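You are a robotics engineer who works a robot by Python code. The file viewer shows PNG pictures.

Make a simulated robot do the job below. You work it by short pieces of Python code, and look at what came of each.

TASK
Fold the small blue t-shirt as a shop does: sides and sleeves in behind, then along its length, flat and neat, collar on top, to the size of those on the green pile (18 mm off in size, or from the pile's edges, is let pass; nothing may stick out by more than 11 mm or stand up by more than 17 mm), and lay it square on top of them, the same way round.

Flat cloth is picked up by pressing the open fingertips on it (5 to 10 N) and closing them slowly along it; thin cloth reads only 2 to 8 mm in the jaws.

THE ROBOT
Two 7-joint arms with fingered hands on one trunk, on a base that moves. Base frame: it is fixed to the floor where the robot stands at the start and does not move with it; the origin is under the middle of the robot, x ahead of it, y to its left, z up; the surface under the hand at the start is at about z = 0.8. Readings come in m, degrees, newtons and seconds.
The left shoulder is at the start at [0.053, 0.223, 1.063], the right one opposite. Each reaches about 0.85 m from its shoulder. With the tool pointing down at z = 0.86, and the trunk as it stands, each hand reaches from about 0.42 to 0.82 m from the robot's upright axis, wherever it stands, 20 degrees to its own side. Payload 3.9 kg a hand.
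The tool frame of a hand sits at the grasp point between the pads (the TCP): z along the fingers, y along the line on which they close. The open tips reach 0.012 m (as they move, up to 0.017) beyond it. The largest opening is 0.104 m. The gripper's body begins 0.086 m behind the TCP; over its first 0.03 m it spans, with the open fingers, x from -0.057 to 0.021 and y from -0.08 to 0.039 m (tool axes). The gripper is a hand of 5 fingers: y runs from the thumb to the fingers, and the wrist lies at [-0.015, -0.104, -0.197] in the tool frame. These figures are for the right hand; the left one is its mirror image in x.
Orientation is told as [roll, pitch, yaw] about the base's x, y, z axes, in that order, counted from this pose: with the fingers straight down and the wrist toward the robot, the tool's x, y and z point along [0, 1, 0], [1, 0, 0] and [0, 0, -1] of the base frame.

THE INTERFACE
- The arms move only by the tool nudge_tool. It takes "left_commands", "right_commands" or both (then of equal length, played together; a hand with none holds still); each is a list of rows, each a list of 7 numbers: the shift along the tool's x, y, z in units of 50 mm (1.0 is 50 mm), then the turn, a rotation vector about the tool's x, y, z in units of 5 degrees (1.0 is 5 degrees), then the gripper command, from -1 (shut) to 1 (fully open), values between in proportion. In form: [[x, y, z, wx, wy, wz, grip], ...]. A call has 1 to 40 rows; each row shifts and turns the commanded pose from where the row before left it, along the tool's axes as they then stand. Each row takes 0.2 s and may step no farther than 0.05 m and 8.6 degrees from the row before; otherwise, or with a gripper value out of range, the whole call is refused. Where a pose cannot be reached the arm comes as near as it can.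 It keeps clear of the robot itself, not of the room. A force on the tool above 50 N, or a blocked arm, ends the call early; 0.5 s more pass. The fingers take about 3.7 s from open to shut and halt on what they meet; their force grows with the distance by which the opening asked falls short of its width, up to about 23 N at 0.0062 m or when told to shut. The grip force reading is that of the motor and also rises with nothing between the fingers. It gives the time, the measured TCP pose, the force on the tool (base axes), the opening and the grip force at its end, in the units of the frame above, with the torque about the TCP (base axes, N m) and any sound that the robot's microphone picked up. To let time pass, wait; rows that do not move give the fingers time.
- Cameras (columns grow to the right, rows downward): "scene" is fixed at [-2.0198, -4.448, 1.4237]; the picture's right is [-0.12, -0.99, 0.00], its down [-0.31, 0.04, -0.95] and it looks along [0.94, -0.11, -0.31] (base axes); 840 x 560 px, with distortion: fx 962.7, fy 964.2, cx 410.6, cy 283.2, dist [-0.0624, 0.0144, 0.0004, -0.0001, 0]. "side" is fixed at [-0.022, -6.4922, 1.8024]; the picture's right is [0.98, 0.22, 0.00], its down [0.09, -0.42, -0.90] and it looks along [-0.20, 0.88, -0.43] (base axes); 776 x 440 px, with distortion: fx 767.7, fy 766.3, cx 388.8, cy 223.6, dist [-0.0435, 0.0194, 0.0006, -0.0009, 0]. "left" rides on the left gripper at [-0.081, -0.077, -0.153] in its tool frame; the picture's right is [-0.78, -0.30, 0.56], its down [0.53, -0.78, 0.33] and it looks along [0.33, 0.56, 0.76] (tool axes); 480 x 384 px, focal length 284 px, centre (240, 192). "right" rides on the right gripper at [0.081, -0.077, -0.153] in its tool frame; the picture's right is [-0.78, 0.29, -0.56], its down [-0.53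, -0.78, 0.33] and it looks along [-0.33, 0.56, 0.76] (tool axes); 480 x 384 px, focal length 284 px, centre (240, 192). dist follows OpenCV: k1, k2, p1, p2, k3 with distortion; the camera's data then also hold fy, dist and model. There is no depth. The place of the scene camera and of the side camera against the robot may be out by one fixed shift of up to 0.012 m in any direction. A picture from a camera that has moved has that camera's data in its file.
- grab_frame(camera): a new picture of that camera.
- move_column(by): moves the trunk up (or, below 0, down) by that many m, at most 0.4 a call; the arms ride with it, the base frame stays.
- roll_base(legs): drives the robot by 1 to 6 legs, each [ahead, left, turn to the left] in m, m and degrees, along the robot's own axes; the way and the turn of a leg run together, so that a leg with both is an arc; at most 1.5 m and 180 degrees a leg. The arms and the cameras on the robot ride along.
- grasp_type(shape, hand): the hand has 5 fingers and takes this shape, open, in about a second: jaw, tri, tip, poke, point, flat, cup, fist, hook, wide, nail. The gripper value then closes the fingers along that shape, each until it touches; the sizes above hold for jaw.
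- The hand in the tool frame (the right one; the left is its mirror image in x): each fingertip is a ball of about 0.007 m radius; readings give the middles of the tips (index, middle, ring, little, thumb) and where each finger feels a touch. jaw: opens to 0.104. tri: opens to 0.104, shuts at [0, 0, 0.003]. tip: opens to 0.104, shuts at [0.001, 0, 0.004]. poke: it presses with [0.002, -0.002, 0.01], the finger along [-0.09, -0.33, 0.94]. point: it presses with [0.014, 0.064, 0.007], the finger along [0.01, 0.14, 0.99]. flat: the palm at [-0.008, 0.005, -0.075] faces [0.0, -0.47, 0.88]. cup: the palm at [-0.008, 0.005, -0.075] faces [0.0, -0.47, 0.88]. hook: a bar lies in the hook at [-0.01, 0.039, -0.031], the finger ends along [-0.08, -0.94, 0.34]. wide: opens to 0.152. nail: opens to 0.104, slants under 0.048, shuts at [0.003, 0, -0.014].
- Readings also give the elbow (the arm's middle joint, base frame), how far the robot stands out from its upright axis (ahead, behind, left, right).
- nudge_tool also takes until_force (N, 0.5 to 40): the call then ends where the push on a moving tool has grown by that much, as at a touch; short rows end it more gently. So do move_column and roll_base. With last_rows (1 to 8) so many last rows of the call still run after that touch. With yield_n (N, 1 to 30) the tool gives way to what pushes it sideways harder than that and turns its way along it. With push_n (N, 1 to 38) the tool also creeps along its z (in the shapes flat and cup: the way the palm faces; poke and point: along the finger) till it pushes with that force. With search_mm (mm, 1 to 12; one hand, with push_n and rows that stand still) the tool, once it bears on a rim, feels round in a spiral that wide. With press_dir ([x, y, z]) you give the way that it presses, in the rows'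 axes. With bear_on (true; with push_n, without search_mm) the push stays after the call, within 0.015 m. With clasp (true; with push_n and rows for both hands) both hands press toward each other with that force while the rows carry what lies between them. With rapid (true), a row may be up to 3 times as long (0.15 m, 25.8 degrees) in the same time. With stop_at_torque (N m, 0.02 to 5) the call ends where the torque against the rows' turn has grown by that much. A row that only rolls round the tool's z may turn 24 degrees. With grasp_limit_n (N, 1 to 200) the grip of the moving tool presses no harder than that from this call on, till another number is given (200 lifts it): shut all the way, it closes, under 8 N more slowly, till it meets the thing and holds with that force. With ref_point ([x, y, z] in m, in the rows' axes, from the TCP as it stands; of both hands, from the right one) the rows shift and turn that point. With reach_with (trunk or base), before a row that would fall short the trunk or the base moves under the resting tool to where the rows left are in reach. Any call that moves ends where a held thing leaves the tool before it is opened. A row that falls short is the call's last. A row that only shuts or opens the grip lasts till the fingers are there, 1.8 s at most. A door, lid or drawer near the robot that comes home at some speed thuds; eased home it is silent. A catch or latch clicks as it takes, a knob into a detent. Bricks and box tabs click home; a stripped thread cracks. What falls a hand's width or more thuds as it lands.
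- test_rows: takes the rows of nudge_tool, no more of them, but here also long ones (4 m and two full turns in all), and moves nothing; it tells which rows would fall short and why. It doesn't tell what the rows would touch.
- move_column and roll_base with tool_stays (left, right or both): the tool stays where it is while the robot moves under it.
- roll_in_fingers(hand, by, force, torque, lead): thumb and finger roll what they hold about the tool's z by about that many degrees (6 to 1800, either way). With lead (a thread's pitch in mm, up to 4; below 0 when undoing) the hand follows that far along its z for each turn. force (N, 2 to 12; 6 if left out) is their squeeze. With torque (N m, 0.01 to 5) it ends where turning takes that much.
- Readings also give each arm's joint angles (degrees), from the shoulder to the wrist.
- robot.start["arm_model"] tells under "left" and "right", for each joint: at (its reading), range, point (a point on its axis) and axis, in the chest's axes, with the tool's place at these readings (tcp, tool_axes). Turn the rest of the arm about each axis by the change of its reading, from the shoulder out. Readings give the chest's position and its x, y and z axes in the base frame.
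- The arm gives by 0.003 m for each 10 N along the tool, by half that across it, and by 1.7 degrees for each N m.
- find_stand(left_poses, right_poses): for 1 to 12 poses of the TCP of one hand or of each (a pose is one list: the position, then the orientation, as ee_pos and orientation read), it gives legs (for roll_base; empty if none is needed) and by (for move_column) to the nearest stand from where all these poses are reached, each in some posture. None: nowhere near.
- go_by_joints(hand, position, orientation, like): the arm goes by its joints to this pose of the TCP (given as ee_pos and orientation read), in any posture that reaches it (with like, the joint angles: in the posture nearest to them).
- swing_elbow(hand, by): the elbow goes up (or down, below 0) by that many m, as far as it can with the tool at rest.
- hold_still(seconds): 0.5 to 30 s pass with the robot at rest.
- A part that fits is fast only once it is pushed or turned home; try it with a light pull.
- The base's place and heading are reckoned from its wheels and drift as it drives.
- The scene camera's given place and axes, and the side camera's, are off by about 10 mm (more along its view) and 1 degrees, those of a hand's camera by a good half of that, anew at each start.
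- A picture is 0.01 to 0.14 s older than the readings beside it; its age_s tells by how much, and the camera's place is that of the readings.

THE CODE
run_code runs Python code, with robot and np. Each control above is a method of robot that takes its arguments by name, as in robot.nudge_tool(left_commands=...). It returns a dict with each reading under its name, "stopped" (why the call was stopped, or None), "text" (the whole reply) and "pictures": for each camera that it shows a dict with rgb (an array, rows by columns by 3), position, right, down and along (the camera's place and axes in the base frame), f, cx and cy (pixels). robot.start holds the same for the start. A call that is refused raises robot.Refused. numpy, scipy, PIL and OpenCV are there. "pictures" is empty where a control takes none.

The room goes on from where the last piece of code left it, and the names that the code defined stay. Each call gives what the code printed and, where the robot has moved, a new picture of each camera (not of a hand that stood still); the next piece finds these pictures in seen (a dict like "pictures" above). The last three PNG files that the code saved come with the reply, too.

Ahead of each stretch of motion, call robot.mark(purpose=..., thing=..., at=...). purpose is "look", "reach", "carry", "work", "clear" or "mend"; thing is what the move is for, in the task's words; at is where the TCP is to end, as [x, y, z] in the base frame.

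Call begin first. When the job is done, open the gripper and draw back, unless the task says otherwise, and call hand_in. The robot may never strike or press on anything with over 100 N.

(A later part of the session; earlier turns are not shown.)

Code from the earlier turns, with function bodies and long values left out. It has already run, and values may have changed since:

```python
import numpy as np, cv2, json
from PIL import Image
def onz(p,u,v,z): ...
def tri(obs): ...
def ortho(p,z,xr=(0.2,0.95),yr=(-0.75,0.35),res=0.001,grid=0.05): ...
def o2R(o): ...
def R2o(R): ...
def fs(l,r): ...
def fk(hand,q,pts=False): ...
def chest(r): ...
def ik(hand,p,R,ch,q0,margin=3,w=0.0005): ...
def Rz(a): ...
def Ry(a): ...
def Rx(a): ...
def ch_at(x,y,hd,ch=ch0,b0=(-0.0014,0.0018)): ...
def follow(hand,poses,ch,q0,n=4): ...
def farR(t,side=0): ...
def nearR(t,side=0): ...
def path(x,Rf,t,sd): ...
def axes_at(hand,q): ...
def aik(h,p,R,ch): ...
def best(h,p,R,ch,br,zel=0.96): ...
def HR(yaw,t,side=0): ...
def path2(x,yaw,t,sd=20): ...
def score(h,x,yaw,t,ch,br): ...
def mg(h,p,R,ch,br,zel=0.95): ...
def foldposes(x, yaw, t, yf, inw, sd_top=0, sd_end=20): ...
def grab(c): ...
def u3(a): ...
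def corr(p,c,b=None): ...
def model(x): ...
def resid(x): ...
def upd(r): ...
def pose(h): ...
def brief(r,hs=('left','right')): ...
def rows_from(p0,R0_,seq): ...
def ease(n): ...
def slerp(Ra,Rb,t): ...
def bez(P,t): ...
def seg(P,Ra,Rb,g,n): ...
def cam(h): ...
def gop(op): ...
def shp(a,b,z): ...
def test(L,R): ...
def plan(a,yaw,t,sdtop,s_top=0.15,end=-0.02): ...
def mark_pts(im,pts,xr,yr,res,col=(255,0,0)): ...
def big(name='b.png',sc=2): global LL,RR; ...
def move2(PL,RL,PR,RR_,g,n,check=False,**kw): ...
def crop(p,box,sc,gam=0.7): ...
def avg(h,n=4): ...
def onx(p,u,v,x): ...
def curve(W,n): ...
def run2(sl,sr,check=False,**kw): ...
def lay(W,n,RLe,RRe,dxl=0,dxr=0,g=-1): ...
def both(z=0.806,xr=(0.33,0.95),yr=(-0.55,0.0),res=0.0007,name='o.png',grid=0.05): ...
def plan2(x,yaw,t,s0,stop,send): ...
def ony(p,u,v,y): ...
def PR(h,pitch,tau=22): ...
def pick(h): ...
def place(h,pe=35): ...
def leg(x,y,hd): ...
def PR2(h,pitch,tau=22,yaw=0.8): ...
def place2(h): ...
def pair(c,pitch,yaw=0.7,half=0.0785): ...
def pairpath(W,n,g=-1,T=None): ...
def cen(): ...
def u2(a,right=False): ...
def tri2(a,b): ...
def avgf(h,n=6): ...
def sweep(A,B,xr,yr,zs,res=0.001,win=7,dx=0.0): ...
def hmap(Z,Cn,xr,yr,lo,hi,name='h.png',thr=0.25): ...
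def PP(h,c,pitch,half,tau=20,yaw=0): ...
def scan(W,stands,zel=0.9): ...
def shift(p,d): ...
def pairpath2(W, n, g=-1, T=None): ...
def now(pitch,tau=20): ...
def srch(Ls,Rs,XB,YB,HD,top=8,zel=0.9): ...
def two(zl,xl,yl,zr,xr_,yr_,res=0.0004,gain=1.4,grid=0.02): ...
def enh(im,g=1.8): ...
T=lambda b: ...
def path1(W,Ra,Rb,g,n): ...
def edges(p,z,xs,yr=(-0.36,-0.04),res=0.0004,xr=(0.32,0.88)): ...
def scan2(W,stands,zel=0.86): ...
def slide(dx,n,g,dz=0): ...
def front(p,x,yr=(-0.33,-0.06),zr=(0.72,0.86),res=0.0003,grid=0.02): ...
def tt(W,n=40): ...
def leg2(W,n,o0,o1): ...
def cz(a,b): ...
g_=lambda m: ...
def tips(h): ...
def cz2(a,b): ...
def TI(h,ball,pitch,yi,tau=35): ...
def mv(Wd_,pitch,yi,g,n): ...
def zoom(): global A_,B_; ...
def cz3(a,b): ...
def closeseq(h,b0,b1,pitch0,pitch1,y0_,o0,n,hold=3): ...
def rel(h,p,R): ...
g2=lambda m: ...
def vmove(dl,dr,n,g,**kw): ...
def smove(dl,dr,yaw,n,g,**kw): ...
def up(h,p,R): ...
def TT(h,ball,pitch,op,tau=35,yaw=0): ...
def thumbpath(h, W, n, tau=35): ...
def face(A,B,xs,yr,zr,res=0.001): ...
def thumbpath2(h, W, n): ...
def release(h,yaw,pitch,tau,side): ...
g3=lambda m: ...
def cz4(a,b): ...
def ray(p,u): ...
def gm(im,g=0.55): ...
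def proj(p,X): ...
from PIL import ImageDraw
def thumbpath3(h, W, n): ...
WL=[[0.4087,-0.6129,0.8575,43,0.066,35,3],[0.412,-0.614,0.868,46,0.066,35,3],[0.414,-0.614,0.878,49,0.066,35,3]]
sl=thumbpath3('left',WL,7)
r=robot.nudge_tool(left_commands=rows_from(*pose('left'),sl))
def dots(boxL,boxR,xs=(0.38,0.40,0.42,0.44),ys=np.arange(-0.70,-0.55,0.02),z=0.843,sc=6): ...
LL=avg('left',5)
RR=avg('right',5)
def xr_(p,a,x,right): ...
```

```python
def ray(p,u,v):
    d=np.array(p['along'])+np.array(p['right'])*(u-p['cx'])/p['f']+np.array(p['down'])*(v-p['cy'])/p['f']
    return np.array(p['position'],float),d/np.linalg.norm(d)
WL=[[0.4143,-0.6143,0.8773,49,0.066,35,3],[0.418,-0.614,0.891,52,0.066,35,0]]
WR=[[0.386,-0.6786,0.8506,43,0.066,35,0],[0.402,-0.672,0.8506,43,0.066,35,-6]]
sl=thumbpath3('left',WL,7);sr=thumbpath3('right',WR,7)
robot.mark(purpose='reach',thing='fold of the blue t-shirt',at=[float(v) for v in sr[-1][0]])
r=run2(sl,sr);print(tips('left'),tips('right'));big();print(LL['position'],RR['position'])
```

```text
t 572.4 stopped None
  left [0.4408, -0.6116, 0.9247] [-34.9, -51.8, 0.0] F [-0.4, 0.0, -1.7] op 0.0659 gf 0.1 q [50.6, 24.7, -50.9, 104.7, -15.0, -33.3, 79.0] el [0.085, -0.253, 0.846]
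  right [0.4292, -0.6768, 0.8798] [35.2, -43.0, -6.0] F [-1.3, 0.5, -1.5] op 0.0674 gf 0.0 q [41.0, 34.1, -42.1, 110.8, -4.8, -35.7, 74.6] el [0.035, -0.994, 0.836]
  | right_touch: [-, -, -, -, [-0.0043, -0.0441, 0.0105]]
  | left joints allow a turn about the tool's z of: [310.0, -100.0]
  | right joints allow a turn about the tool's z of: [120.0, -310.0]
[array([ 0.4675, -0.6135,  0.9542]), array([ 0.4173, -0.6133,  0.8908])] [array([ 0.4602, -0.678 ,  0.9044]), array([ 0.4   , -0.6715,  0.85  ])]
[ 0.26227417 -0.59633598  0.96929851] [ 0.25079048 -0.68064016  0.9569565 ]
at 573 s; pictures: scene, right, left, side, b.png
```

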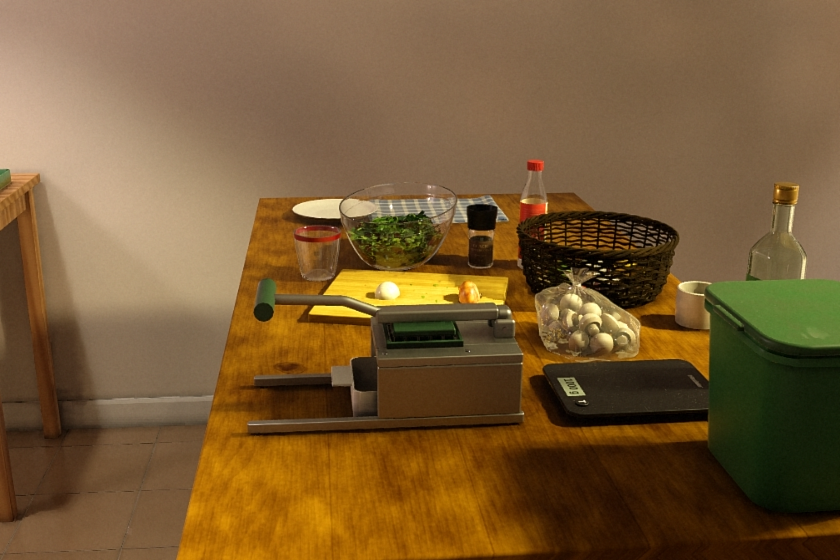

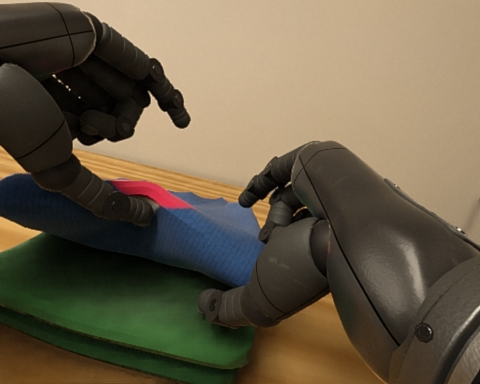

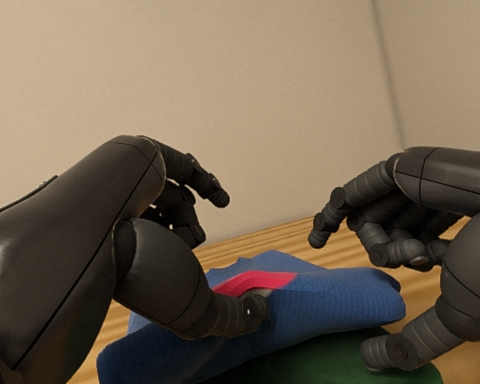

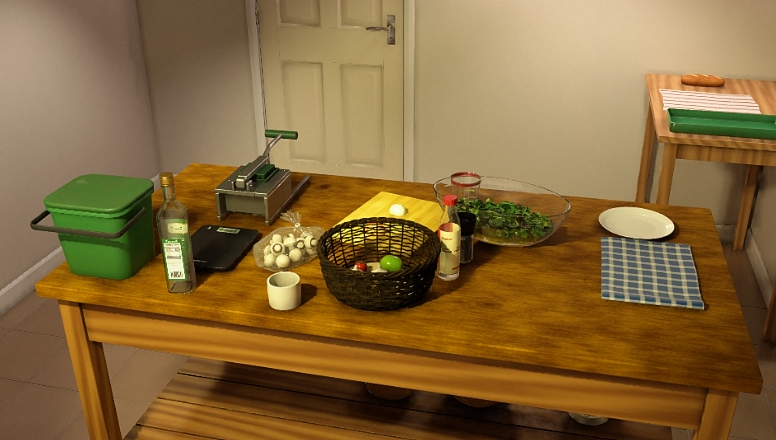

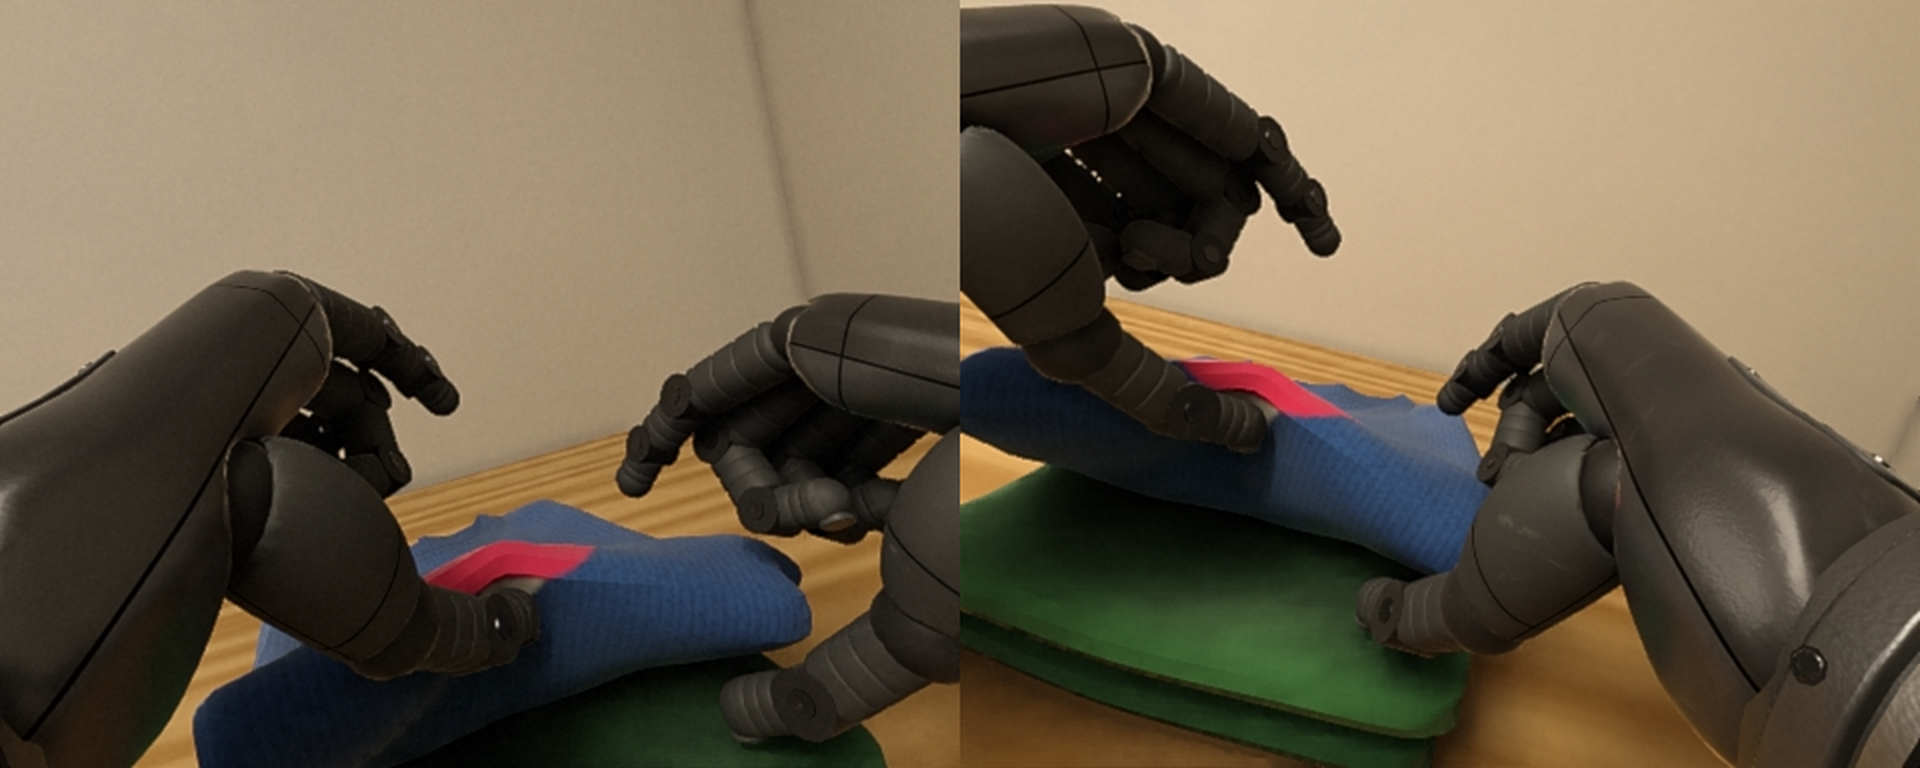

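```python
def atx(p,a,x,right):
    o,d=ray(p,*u2(a,right));return (o+d*(x-o[0])/d[0]).round(4).tolist()
for a in ((560,697),(620,678),(680,662),(740,655),(790,645),(811,620)): print('L',[atx(LL,a,x,False) for x in (0.415,0.425,0.435,0.445)])
for a in ((1280,525),(1330,536),(1380,553),(1430,572)): print('R',[atx(RR,a,x,True) for x in (0.415,0.425,0.435,0.445)])
print(tri2((594,547),(1346,416)))
```

```text
L [[0.415, -0.6227, 0.866], [0.425, -0.6245, 0.8593], [0.435, -0.6262, 0.8525], [0.445, -0.6279, 0.8457]]
L [[0.415, -0.6413, 0.8652], [0.425, -0.6442, 0.8584], [0.435, -0.6472, 0.8516], [0.445, -0.6501, 0.8448]]
L [[0.415, -0.6603, 0.8635], [0.425, -0.6645, 0.8566], [0.435, -0.6687, 0.8497], [0.445, -0.6729, 0.8427]]
L [[0.415, -0.6796, 0.859], [0.425, -0.685, 0.8518], [0.435, -0.6904, 0.8446], [0.445, -0.6959, 0.8374]]
L [[0.415, -0.6965, 0.8564], [0.425, -0.703, 0.8491], [0.435, -0.7096, 0.8417], [0.445, -0.7161, 0.8343]]
L [[0.415, -0.7052, 0.8617], [0.425, -0.7123, 0.8547], [0.435, -0.7195, 0.8476], [0.445, -0.7266, 0.8406]]
R [[0.415, -0.6287, 0.8641], [0.425, -0.6255, 0.8584], [0.435, -0.6224, 0.8528], [0.445, -0.6192, 0.8471]]
R [[0.415, -0.6454, 0.8646], [0.425, -0.6433, 0.859], [0.435, -0.6411, 0.8533], [0.445, -0.639, 0.8477]]
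R [[0.415, -0.6623, 0.8631], [0.425, -0.6612, 0.8574], [0.435, -0.6601, 0.8516], [0.445, -0.659, 0.8459]]
R [[0.415, -0.6792, 0.8609], [0.425, -0.6791, 0.855], [0.435, -0.6791, 0.8492], [0.445, -0.679, 0.8433]]
(array([ 0.4166, -0.6432,  0.9044]), np.float64(0.0001))
at 573 s; pictures: none, as the robot has not moved
```

```python
WR=[[0.400,-0.6715,0.8503,43,0.066,35,-6],[0.420,-0.672,0.8504,43,0.066,35,-6],[0.433,-0.672,0.8512,44,0.066,35,-6],[0.436,-0.672,0.862,49,0.066,35,-4],[0.436,-0.672,0.876,56,0.066,35,-2]]
sr=thumbpath3('right',WR,14)
pl,Rl=pose('left')
WL=[[0.418,-0.614,0.891,52,0.066,35,0],[0.416,-0.614,0.886,51,0.066,35,0]]
sl=[(pl,Rl,gop(0.066))]*9+thumbpath3('left',WL,5)
robot.mark(purpose='reach',thing='fold of the blue t-shirt',at=[float(v) for v in sr[-1][0]])
r=run2(sl,sr);print(tips('left'),tips('right'));big();print(LL['position'],RR['position'])
```

```text
t 576.0 stopped None
  left [0.4392, -0.6121, 0.9186] [-34.8, -51.2, -0.1] F [0.0, 0.0, -1.4] op 0.0659 gf 0.0 q [50.0, 24.6, -51.0, 104.7, -15.1, -33.4, 78.9] el [0.083, -0.253, 0.844]
  right [0.457, -0.6744, 0.9111] [34.4, -56.2, -1.6] F [-1.1, 0.6, -2.7] op 0.0688 gf 0.1 q [40.7, 30.4, -37.7, 103.4, -12.7, -19.3, 71.9] el [0.04, -0.976, 0.828]
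  | left joints allow a turn about the tool's z of: [310.0, -100.0]
  | right joints allow a turn about the tool's z of: [110.0, -300.0]
[array([ 0.4662, -0.6141,  0.9478]), array([ 0.4153, -0.6138,  0.8849])] [array([ 0.4815, -0.6731,  0.9421]), array([ 0.4351, -0.6716,  0.8754])]
[ 0.26106509 -0.59683237  0.96515944] [ 0.26635391 -0.68930945  0.94613992]
at 576 s; pictures: scene, right, left, side, b.png
```

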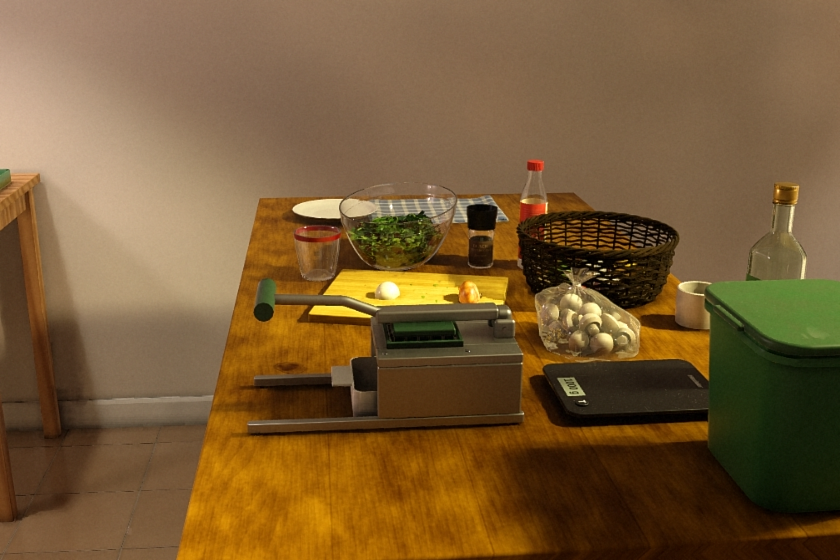

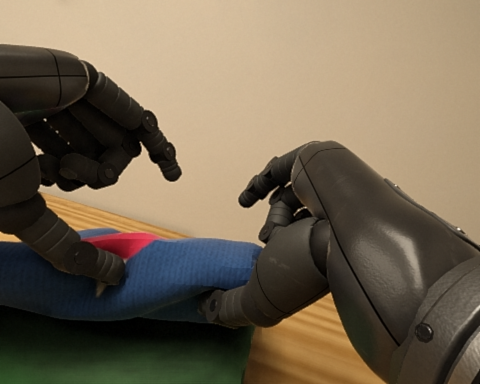

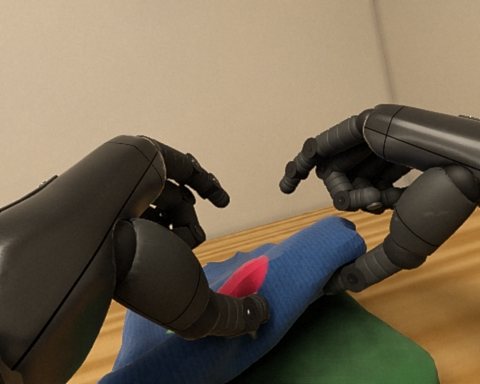

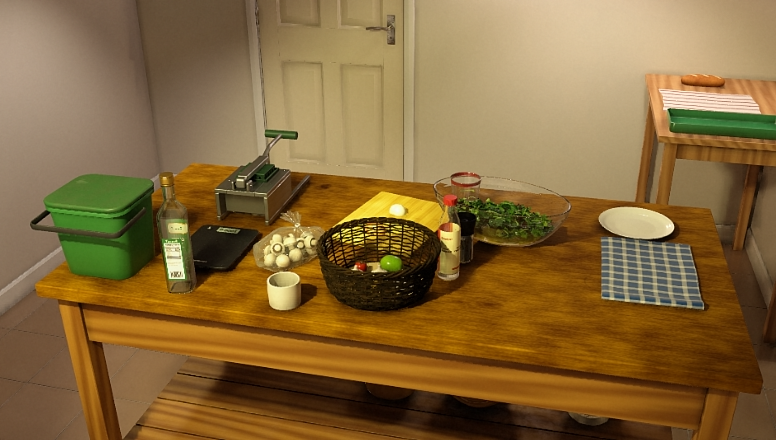

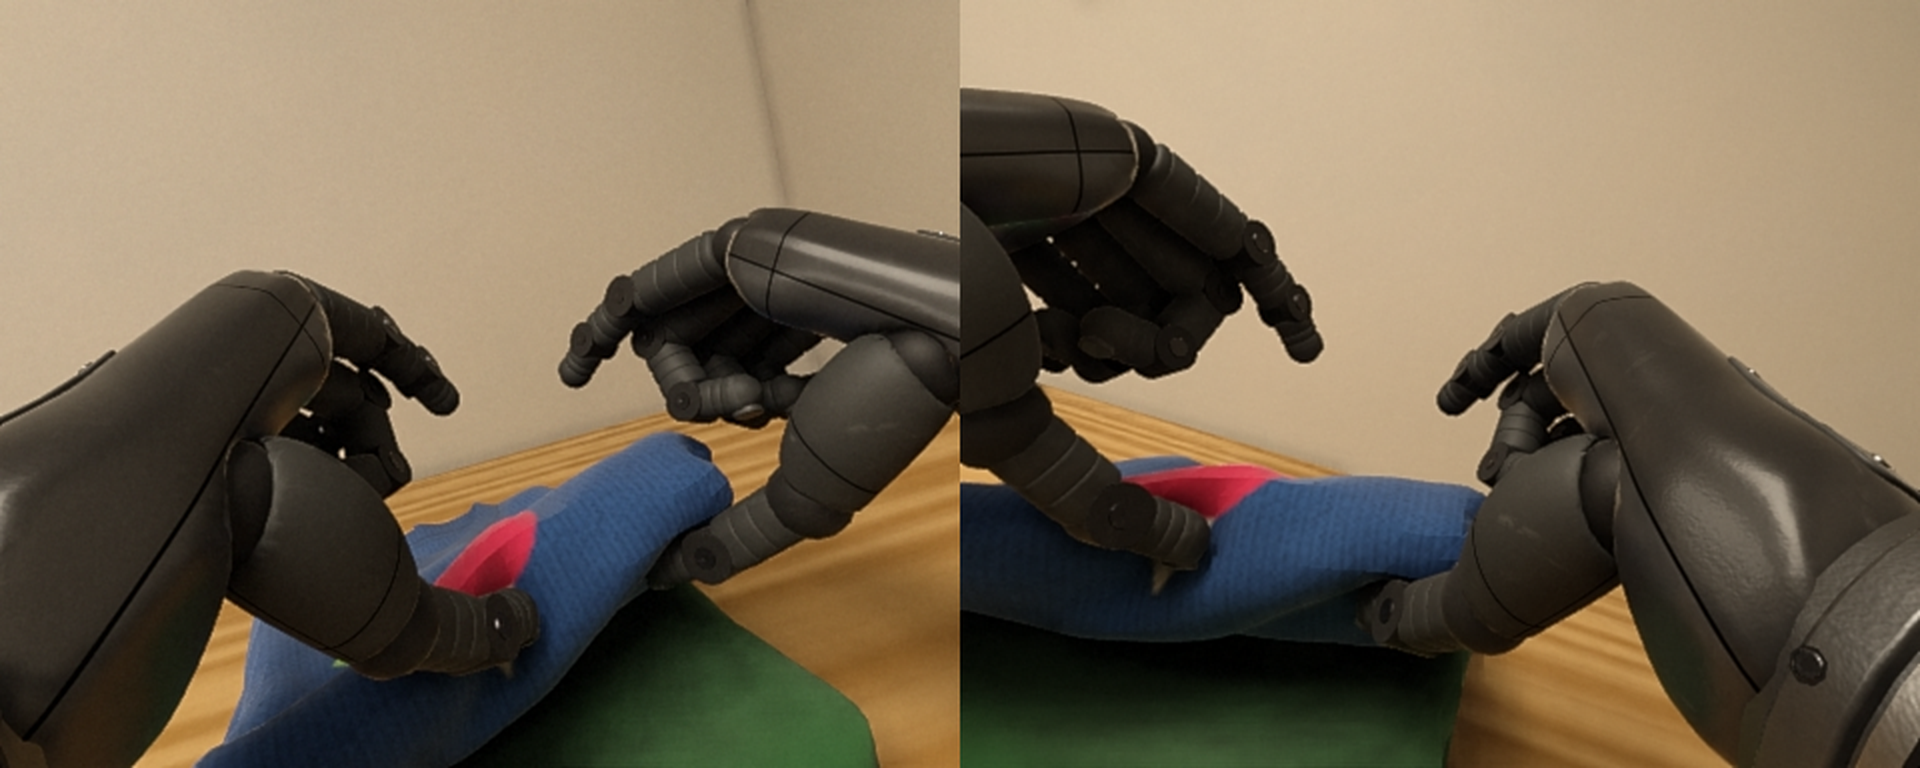

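```python
n=14;b=np.array([0.436,-0.672,0.876])
sr=[]
for k in range(1,n+1):
    t=k/n;op=0.066*(1-t)
    sr.append((*TT('right',b,56,max(op,0.006),35,-2),gop(op) if op>0.018 else -1))
sr+= [sr[-1]]*3
WL=[[0.4155,-0.614,0.8855,51,0.066,35,0],[0.400,-0.612,0.884,49,0.066,35,0],[0.378,-0.604,0.886,45,0.066,35,-3],[0.362,-0.59,0.895,40,0.066,35,-8]]
sl=thumbpath3('left',WL,12);sl+=[sl[-1]]*5
robot.mark(purpose='work',thing='fold of the blue t-shirt',at=[float(v) for v in sr[-1][0]])
r=run2(sl,sr);print(tips('left'),tips('right'));big()
```

```text
t 580.0 stopped None
  left [0.3914, -0.5921, 0.9229] [-35.1, -39.8, -8.0] F [0.4, -0.3, -1.2] op 0.0659 gf 0.0 q [58.6, 37.7, -57.7, 114.3, 10.6, -36.1, 76.6] el [0.085, -0.188, 0.899]
  right [0.4396, -0.6733, 0.8863] [35.4, -56.2, -2.3] F [-1.3, 0.7, -2.7] op 0.0061 gf 23.0 q [34.3, 28.7, -34.7, 104.7, -16.4, -16.9, 71.4] el [0.015, -0.968, 0.807]
  | left joints allow a turn about the tool's z of: [320.0, -130.0]
  | right joints allow a turn about the tool's z of: [90.0, -290.0]
[array([ 0.4231, -0.5985,  0.9462]), array([ 0.3614, -0.5896,  0.8946])] [array([ 0.4449, -0.6696,  0.8919]), array([ 0.435 , -0.6702,  0.8765])]
at 581 s; pictures: scene, right, left, side, b.png
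```

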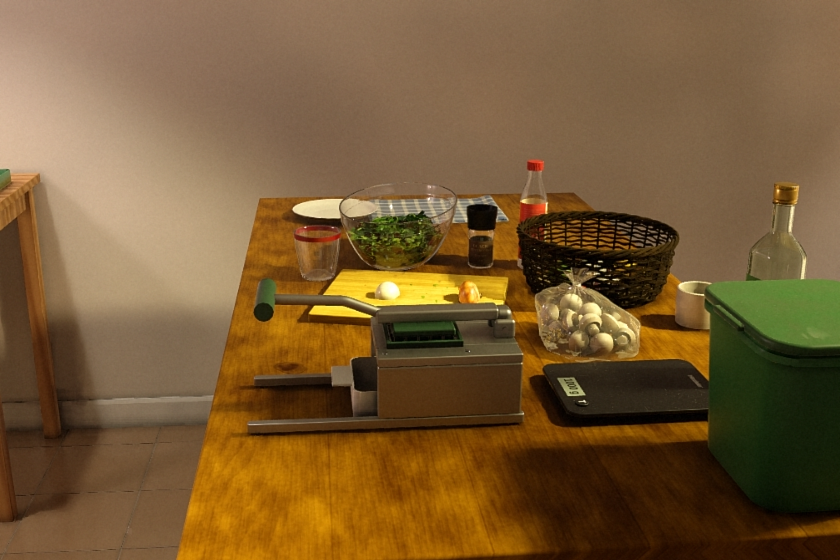

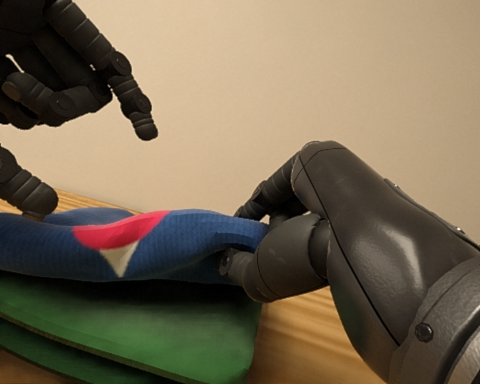

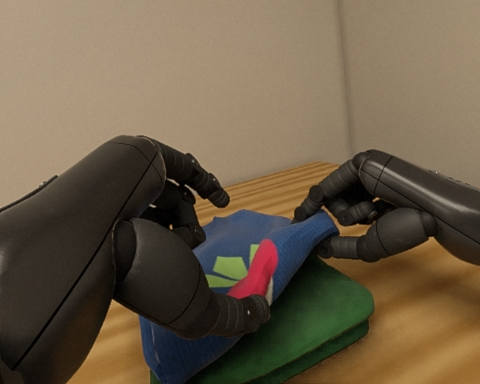

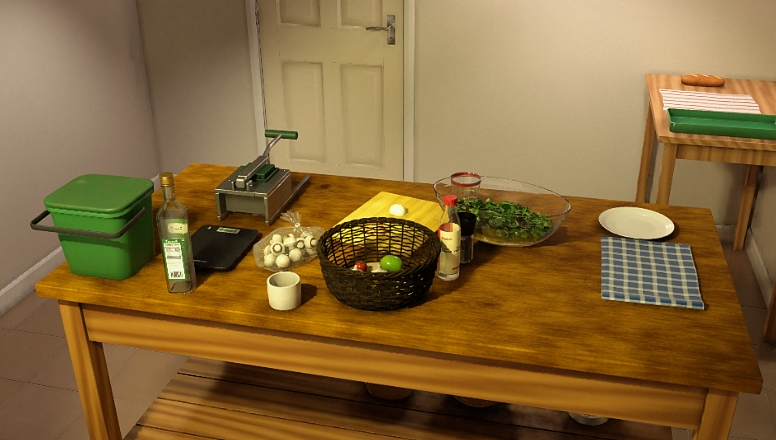

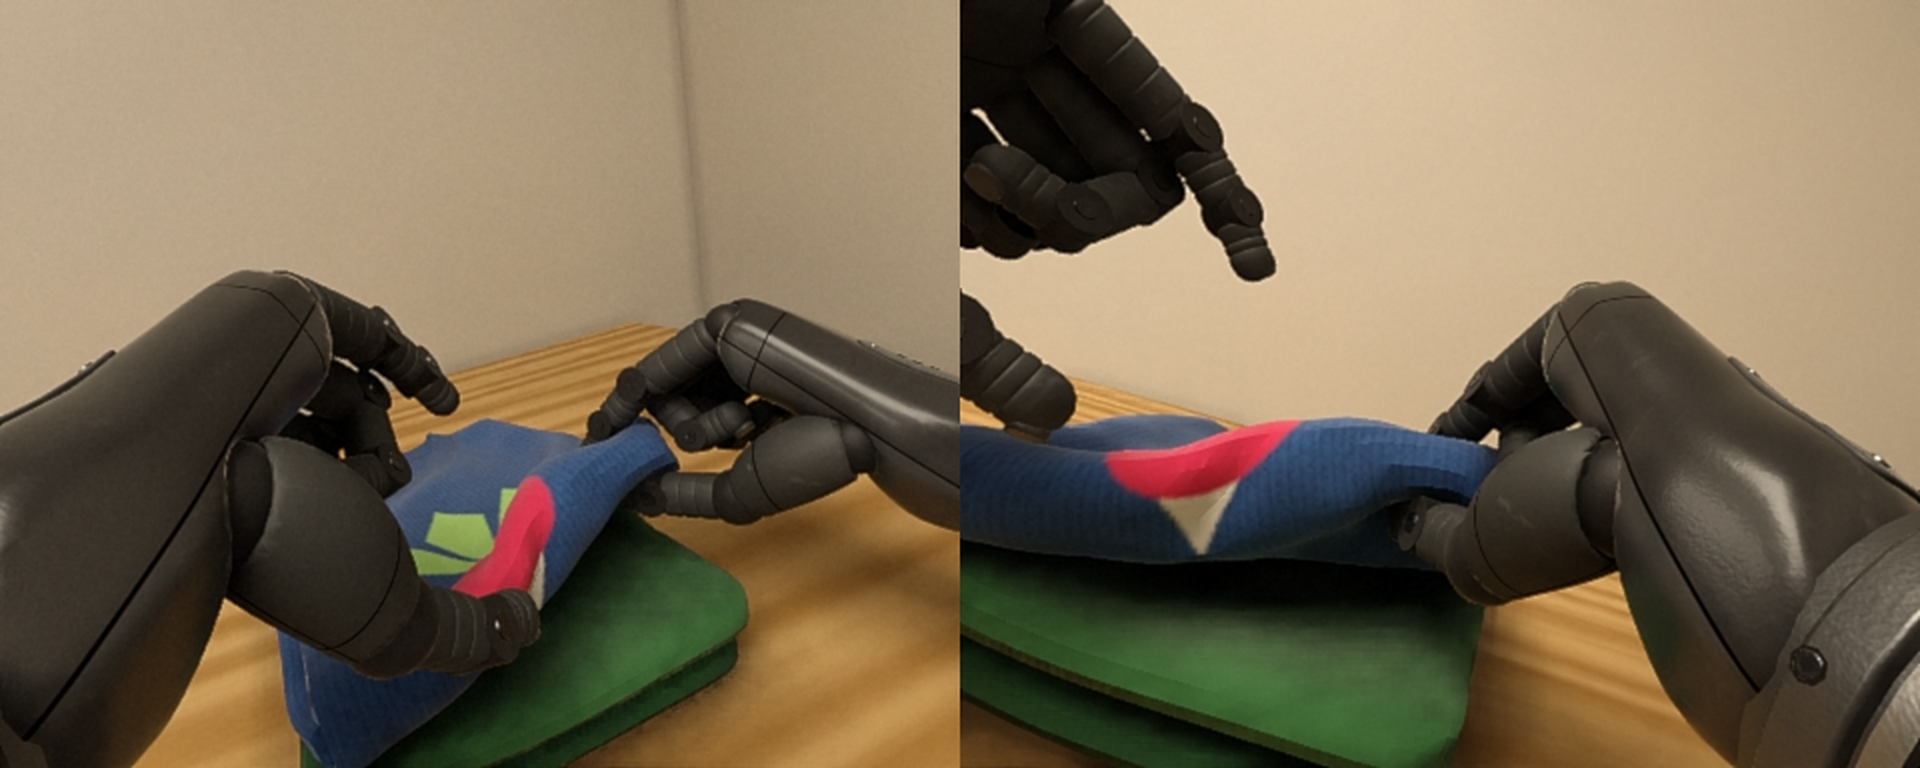

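```python
WR=[[0.436,-0.672,0.876,56,0.006,35,-2],[0.430,-0.670,0.868,51,0.006,35,-3.5],[0.423,-0.668,0.862,46,0.006,35,-5]]
sr=[(p,R,-1) for p,R,g in thumbpath3('right',WR,14)]
pl,Rl=pose('left')
sl=path1([pl,[0.40,-0.55,0.97],[0.47,-0.49,1.02]],Rl,PR('left',-4,25),gop(0.066),14)
robot.mark(purpose='work',thing='blue t-shirt, square on the pile',at=[float(v) for v in sr[-1][0]])
r=run2(sl,sr);print(tips('left'),tips('right'));big()
two(0.864,(0.35,0.67),(-0.75,-0.46),0.842,(0.35,0.67),(-0.75,-0.46))
a=ortho(LL,0.862,(0.35,0.67),(-0.75,-0.46),0.0004,0.02);b_=ortho(LL,0.841,(0.35,0.67),(-0.75,-0.46),0.0004,0.02)
Image.fromarray(np.clip(np.hstack([a,b_])*1.4,0,255).astype('u1')).save('o.png')
```

```text
t 585.2 stopped None
  left [0.4698, -0.4907, 1.0203] [-25.2, 4.1, -0.2] F [0.2, -0.3, -0.9] op 0.0659 gf 0.1 q [97.7, 30.7, -61.9, 75.7, 74.6, -76.8, 51.1] el [0.162, -0.223, 1.069]
  right [0.4279, -0.6698, 0.8708] [35.0, -45.7, -4.9] F [-0.5, 0.5, -2.2] op 0.0032 gf 23.1 q [37.9, 32.0, -40.6, 109.5, -9.1, -31.5, 73.7] el [0.025, -0.984, 0.823]
  | left joints allow a turn about the tool's z of: [80.0, -80.0]
  | right joints allow a turn about the tool's z of: [110.0, -310.0]
[array([ 0.5092, -0.4923,  1.0144]), array([ 0.4285, -0.4918,  1.0205])] [array([ 0.4341, -0.6669,  0.8741]), array([ 0.4217, -0.6664,  0.862 ])]
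at 586 s; pictures: scene, right, left, side, b.png
```

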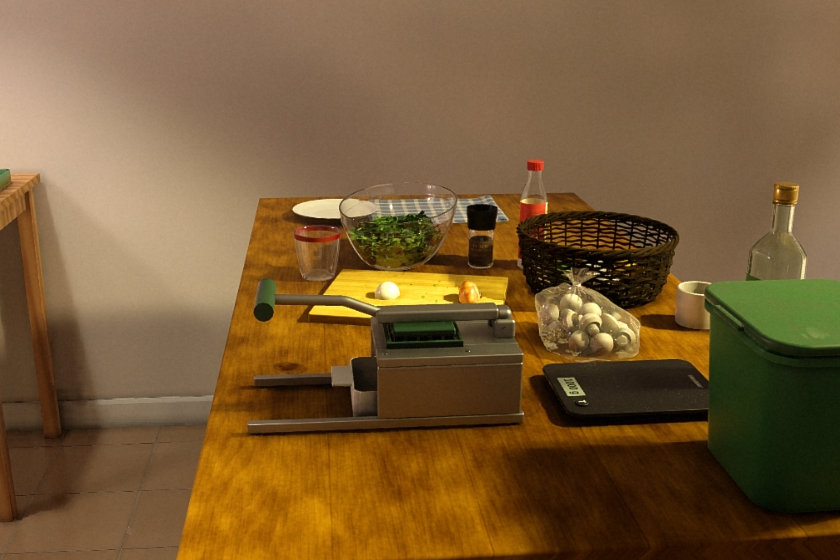

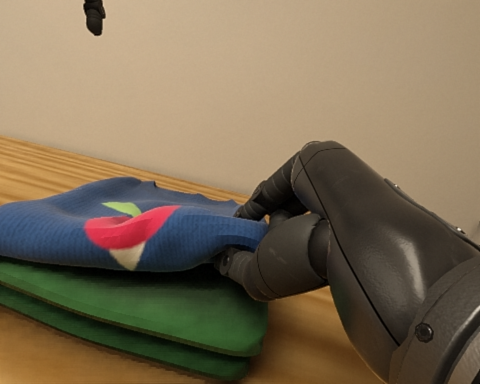

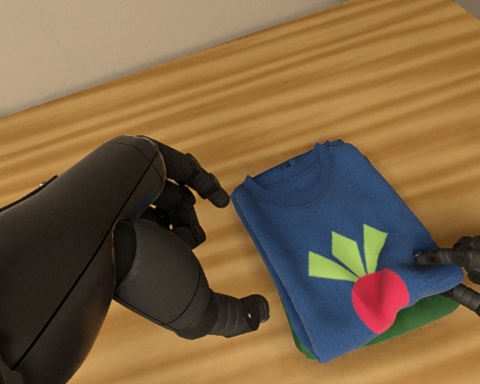

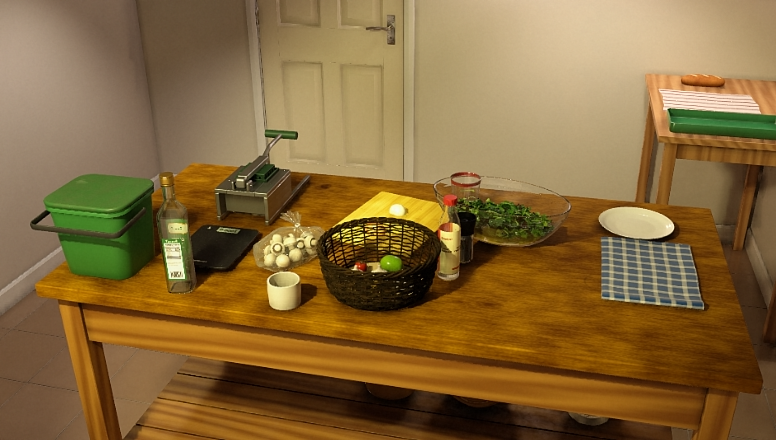

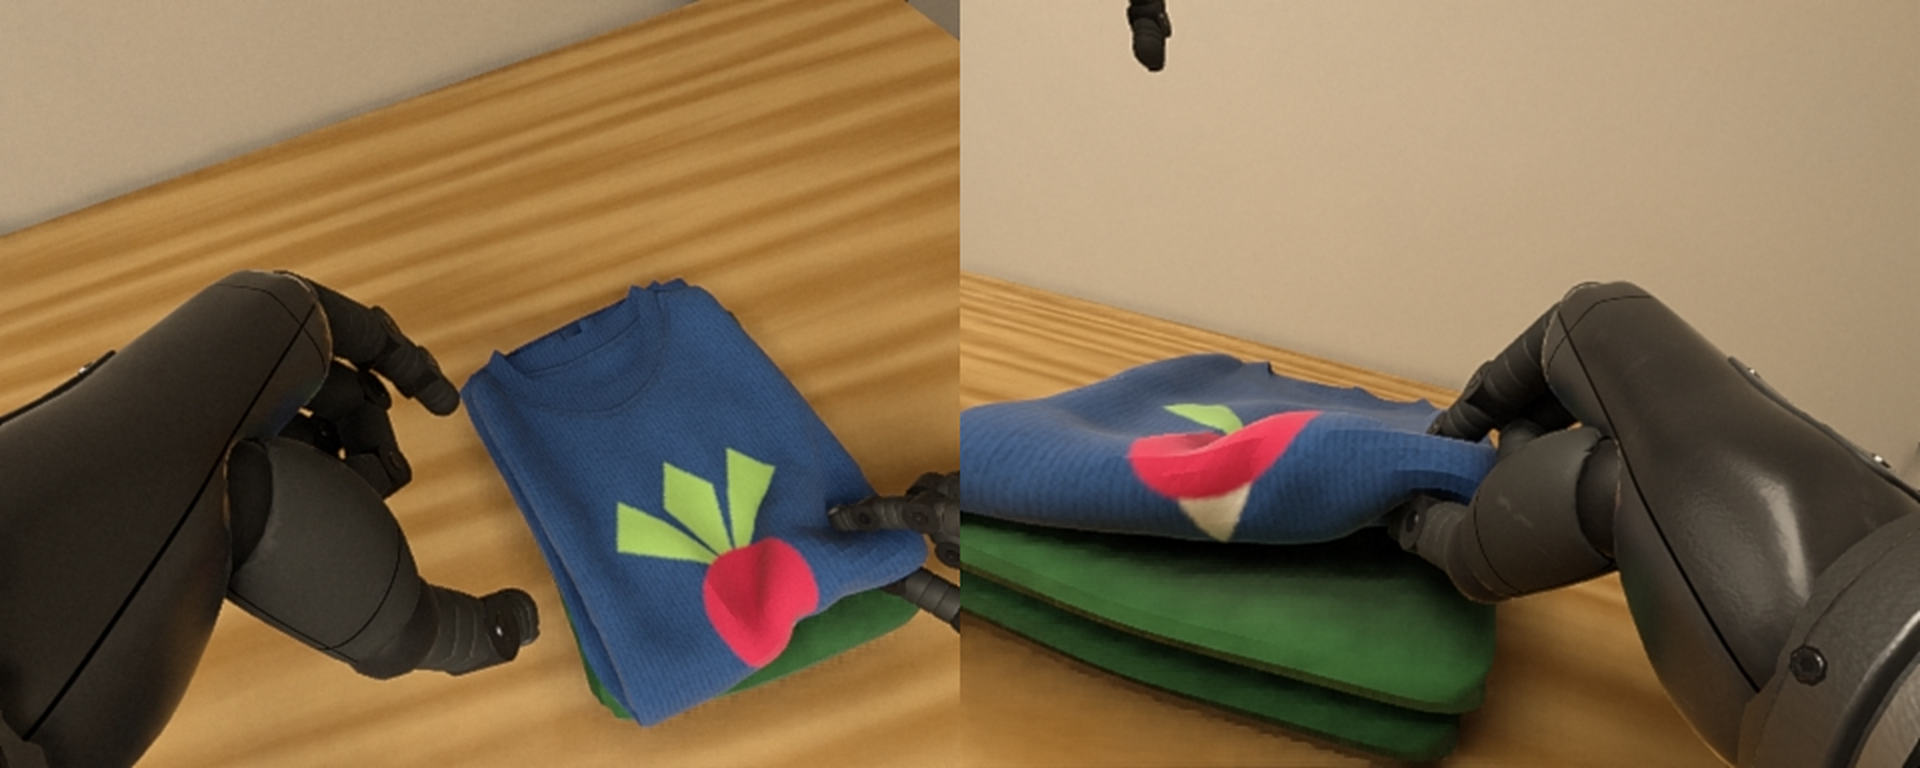

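View o.png

```text
The path o.png is not an absolute path, it should start with `/`. Maybe you meant /o.png?
```

```python
LL=avg('left',5)
a=ortho(LL,0.863,(0.35,0.67),(-0.75,-0.46),0.0004,0.02);b_=ortho(LL,0.841,(0.35,0.67),(-0.75,-0.46),0.0004,0.02)
Image.fromarray(np.clip(np.hstack([a,b_])*1.4,0,255).astype('u1')).save('o2.png')
print(LL['position'])
for nm,a,z in (('peakL',(497,350),0.866),('peakR',(634,286),0.862),('hemc',(682,279),0.85),('shR',(712,297),0.858),('shL',(461,395),0.868),('cornerL',(648,727),0.856),('cornerR',(926,548),0.885)):
    print(nm,onz(LL,*u2(a),z).round(4))
```

```text
[ 0.40704868 -0.50319921  1.19330444]
peakL [ 0.6137 -0.5318  0.866 ]
peakR [ 0.6275 -0.639   0.862 ]
hemc [ 0.6271 -0.6773  0.85  ]
shR [ 0.5998 -0.6839  0.858 ]
shL [ 0.5891 -0.4984  0.868 ]
cornerL [ 0.3819 -0.5306  0.856 ]
cornerR [ 0.4115 -0.6862  0.885 ]
at 592 s; pictures: none, as the robot has not moved
```

```python
import os
print(os.getcwd(),[ (f,os.path.getsize(f)) for f in os.listdir('.') if f.endswith('.png')])
im=Image.open('o2.png');print(im.size,im.mode)
im.resize((im.size[0]*9//10,im.size[1]*9//10),Image.LANCZOS).save('a.png')
```

```text
/workdir/runs/start0 [('left0.png', 1145265), ('r.png', 1060139), ('floor.png', 413813), ('a.png', 490636), ('c2.png', 1289262), ('c.png', 588920), ('h.png', 62312), ('d.png', 632207), ('right0.png', 1110638), ('l.png', 1161161), ('z.png', 769444), ('oL.png', 393259), ('b0.png', 1231494), ('o2.png', 1653), ('oR.png', 628581), ('o.png', 1823), ('b1.png', 1270201), ('f.png', 1259506), ('b.png', 1224504)]
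(2, 801) RGB
at 592 s; pictures: none, as the robot has not moved
```

```python
def proj(p,X):
    d=np.asarray(X,float)-np.array(p['position']);z=d@np.array(p['along'])
    return np.stack([p['cx']+p['f']*(d@np.array(p['right']))/z,p['cy']+p['f']*(d@np.array(p['down']))/z],-1),z
def dots(boxL,boxR,xs=(0.38,0.40,0.42,0.44),ys=np.arange(-0.70,-0.55,0.02),z=0.843,sc=6):
    for p,bx,nm in((LL,boxL,'a.png'),(RR,boxR,'c.png')):
        im=gm(Image.fromarray(p['rgb']).crop(bx).resize(((bx[2]-bx[0])*sc,(bx[3]-bx[1])*sc),Image.BICUBIC));d=ImageDraw.Draw(im)
        for x in xs:
            for y in ys:
                u,v=proj(p,[x,y,z])[0];u=(u+.5-bx[0])*sc;v=(v+.5-bx[1])*sc
                d.ellipse([u-2,v-2,u+2,v+2],fill=(255,255,0));d.text((u+4,v),f'{x:.2f},{y:.2f}',fill=(255,255,255))
        im.save(nm)
def oneL(z1=0.863,z2=0.841,p=None):
    p=p or LL
    a=ortho(p,z1,(0.35,0.67),(-0.75,-0.46),0.0004,0.02);b_=ortho(p,z2,(0.35,0.67),(-0.75,-0.46),0.0004,0.02)
    Image.fromarray(np.clip(np.hstack([a,b_])*1.4,0,255).astype('u1')).save('o.png')
oneL()
```

```text
at 592 s; pictures: o.png
```

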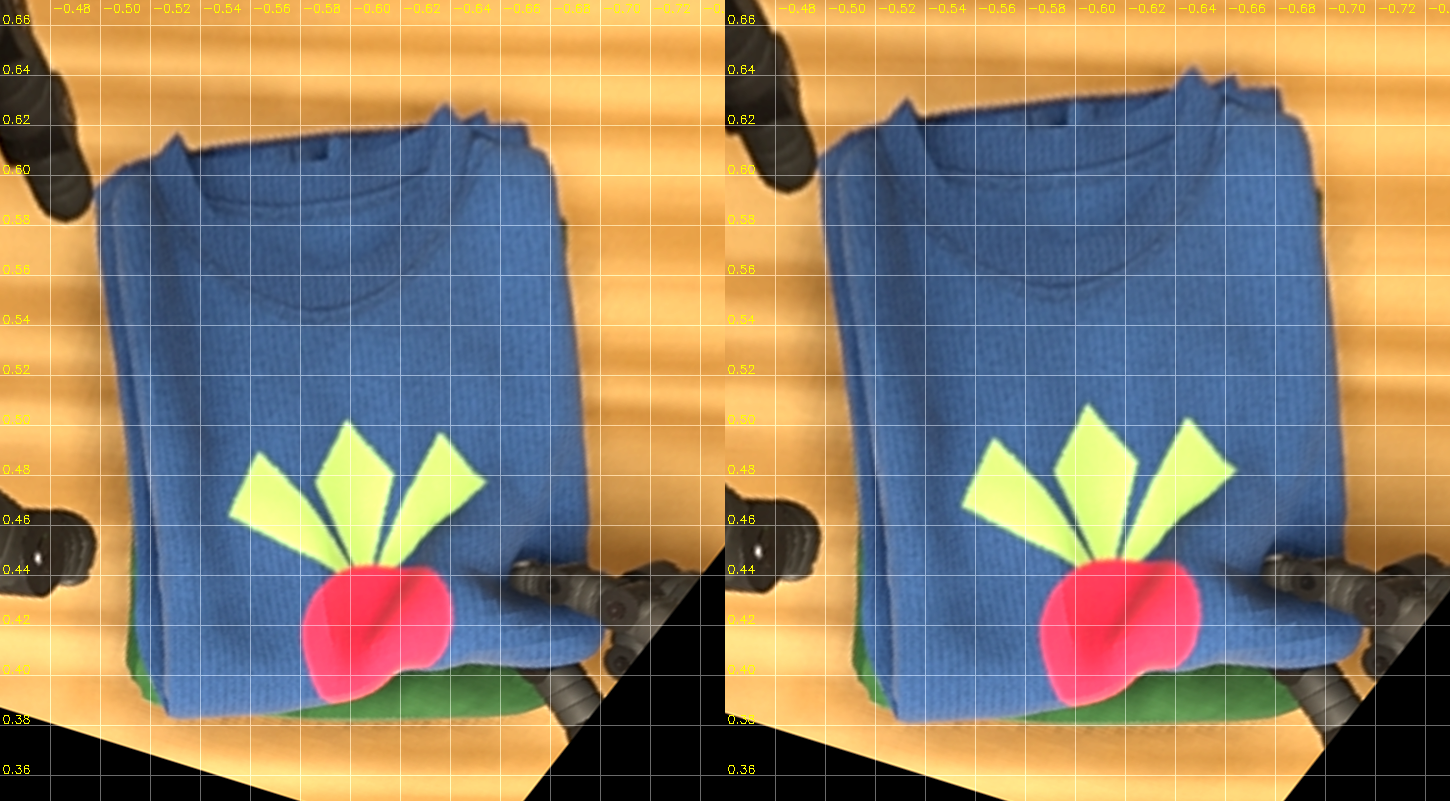

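```python
WR=[[0.423,-0.668,0.862,46,0.006,35,-5],[0.407,-0.663,0.858,43,0.006,35,-9]]
sr=[(p,R,-1) for p,R,g in thumbpath3('right',WR,9)]
robot.mark(purpose='work',thing='blue t-shirt, square on the pile',at=[float(v) for v in sr[-1][0]])
print(test(None,sr))
r=robot.nudge_tool(right_commands=rows_from(*pose('right'),sr));brief(r);print(tips('right'));big();LL=avg('left',4);oneL()
```

```text
every row is in reach
t 595.1 stopped None
  left [0.4699, -0.49, 1.02] [-25.2, 4.1, -0.1] F [0.4, -0.2, -0.8] op 0.0659 gf 0.1 q [97.7, 30.8, -61.9, 75.8, 74.6, -76.8, 51.1] el [0.162, -0.222, 1.069]
  right [0.413, -0.6668, 0.867] [35.1, -43.0, -9.2] F [-0.5, 0.6, -2.0] op 0.0032 gf 22.6 q [35.1, 29.5, -39.6, 113.8, -11.8, -39.9, 73.6] el [0.017, -0.971, 0.81]
  | right joints allow a turn about the tool's z of: [90.0, -320.0]
[array([ 0.4196, -0.6644,  0.87  ]), array([ 0.4068, -0.6647,  0.8577])]
at 599 s; pictures: scene, right, side, b.png, o.png
```

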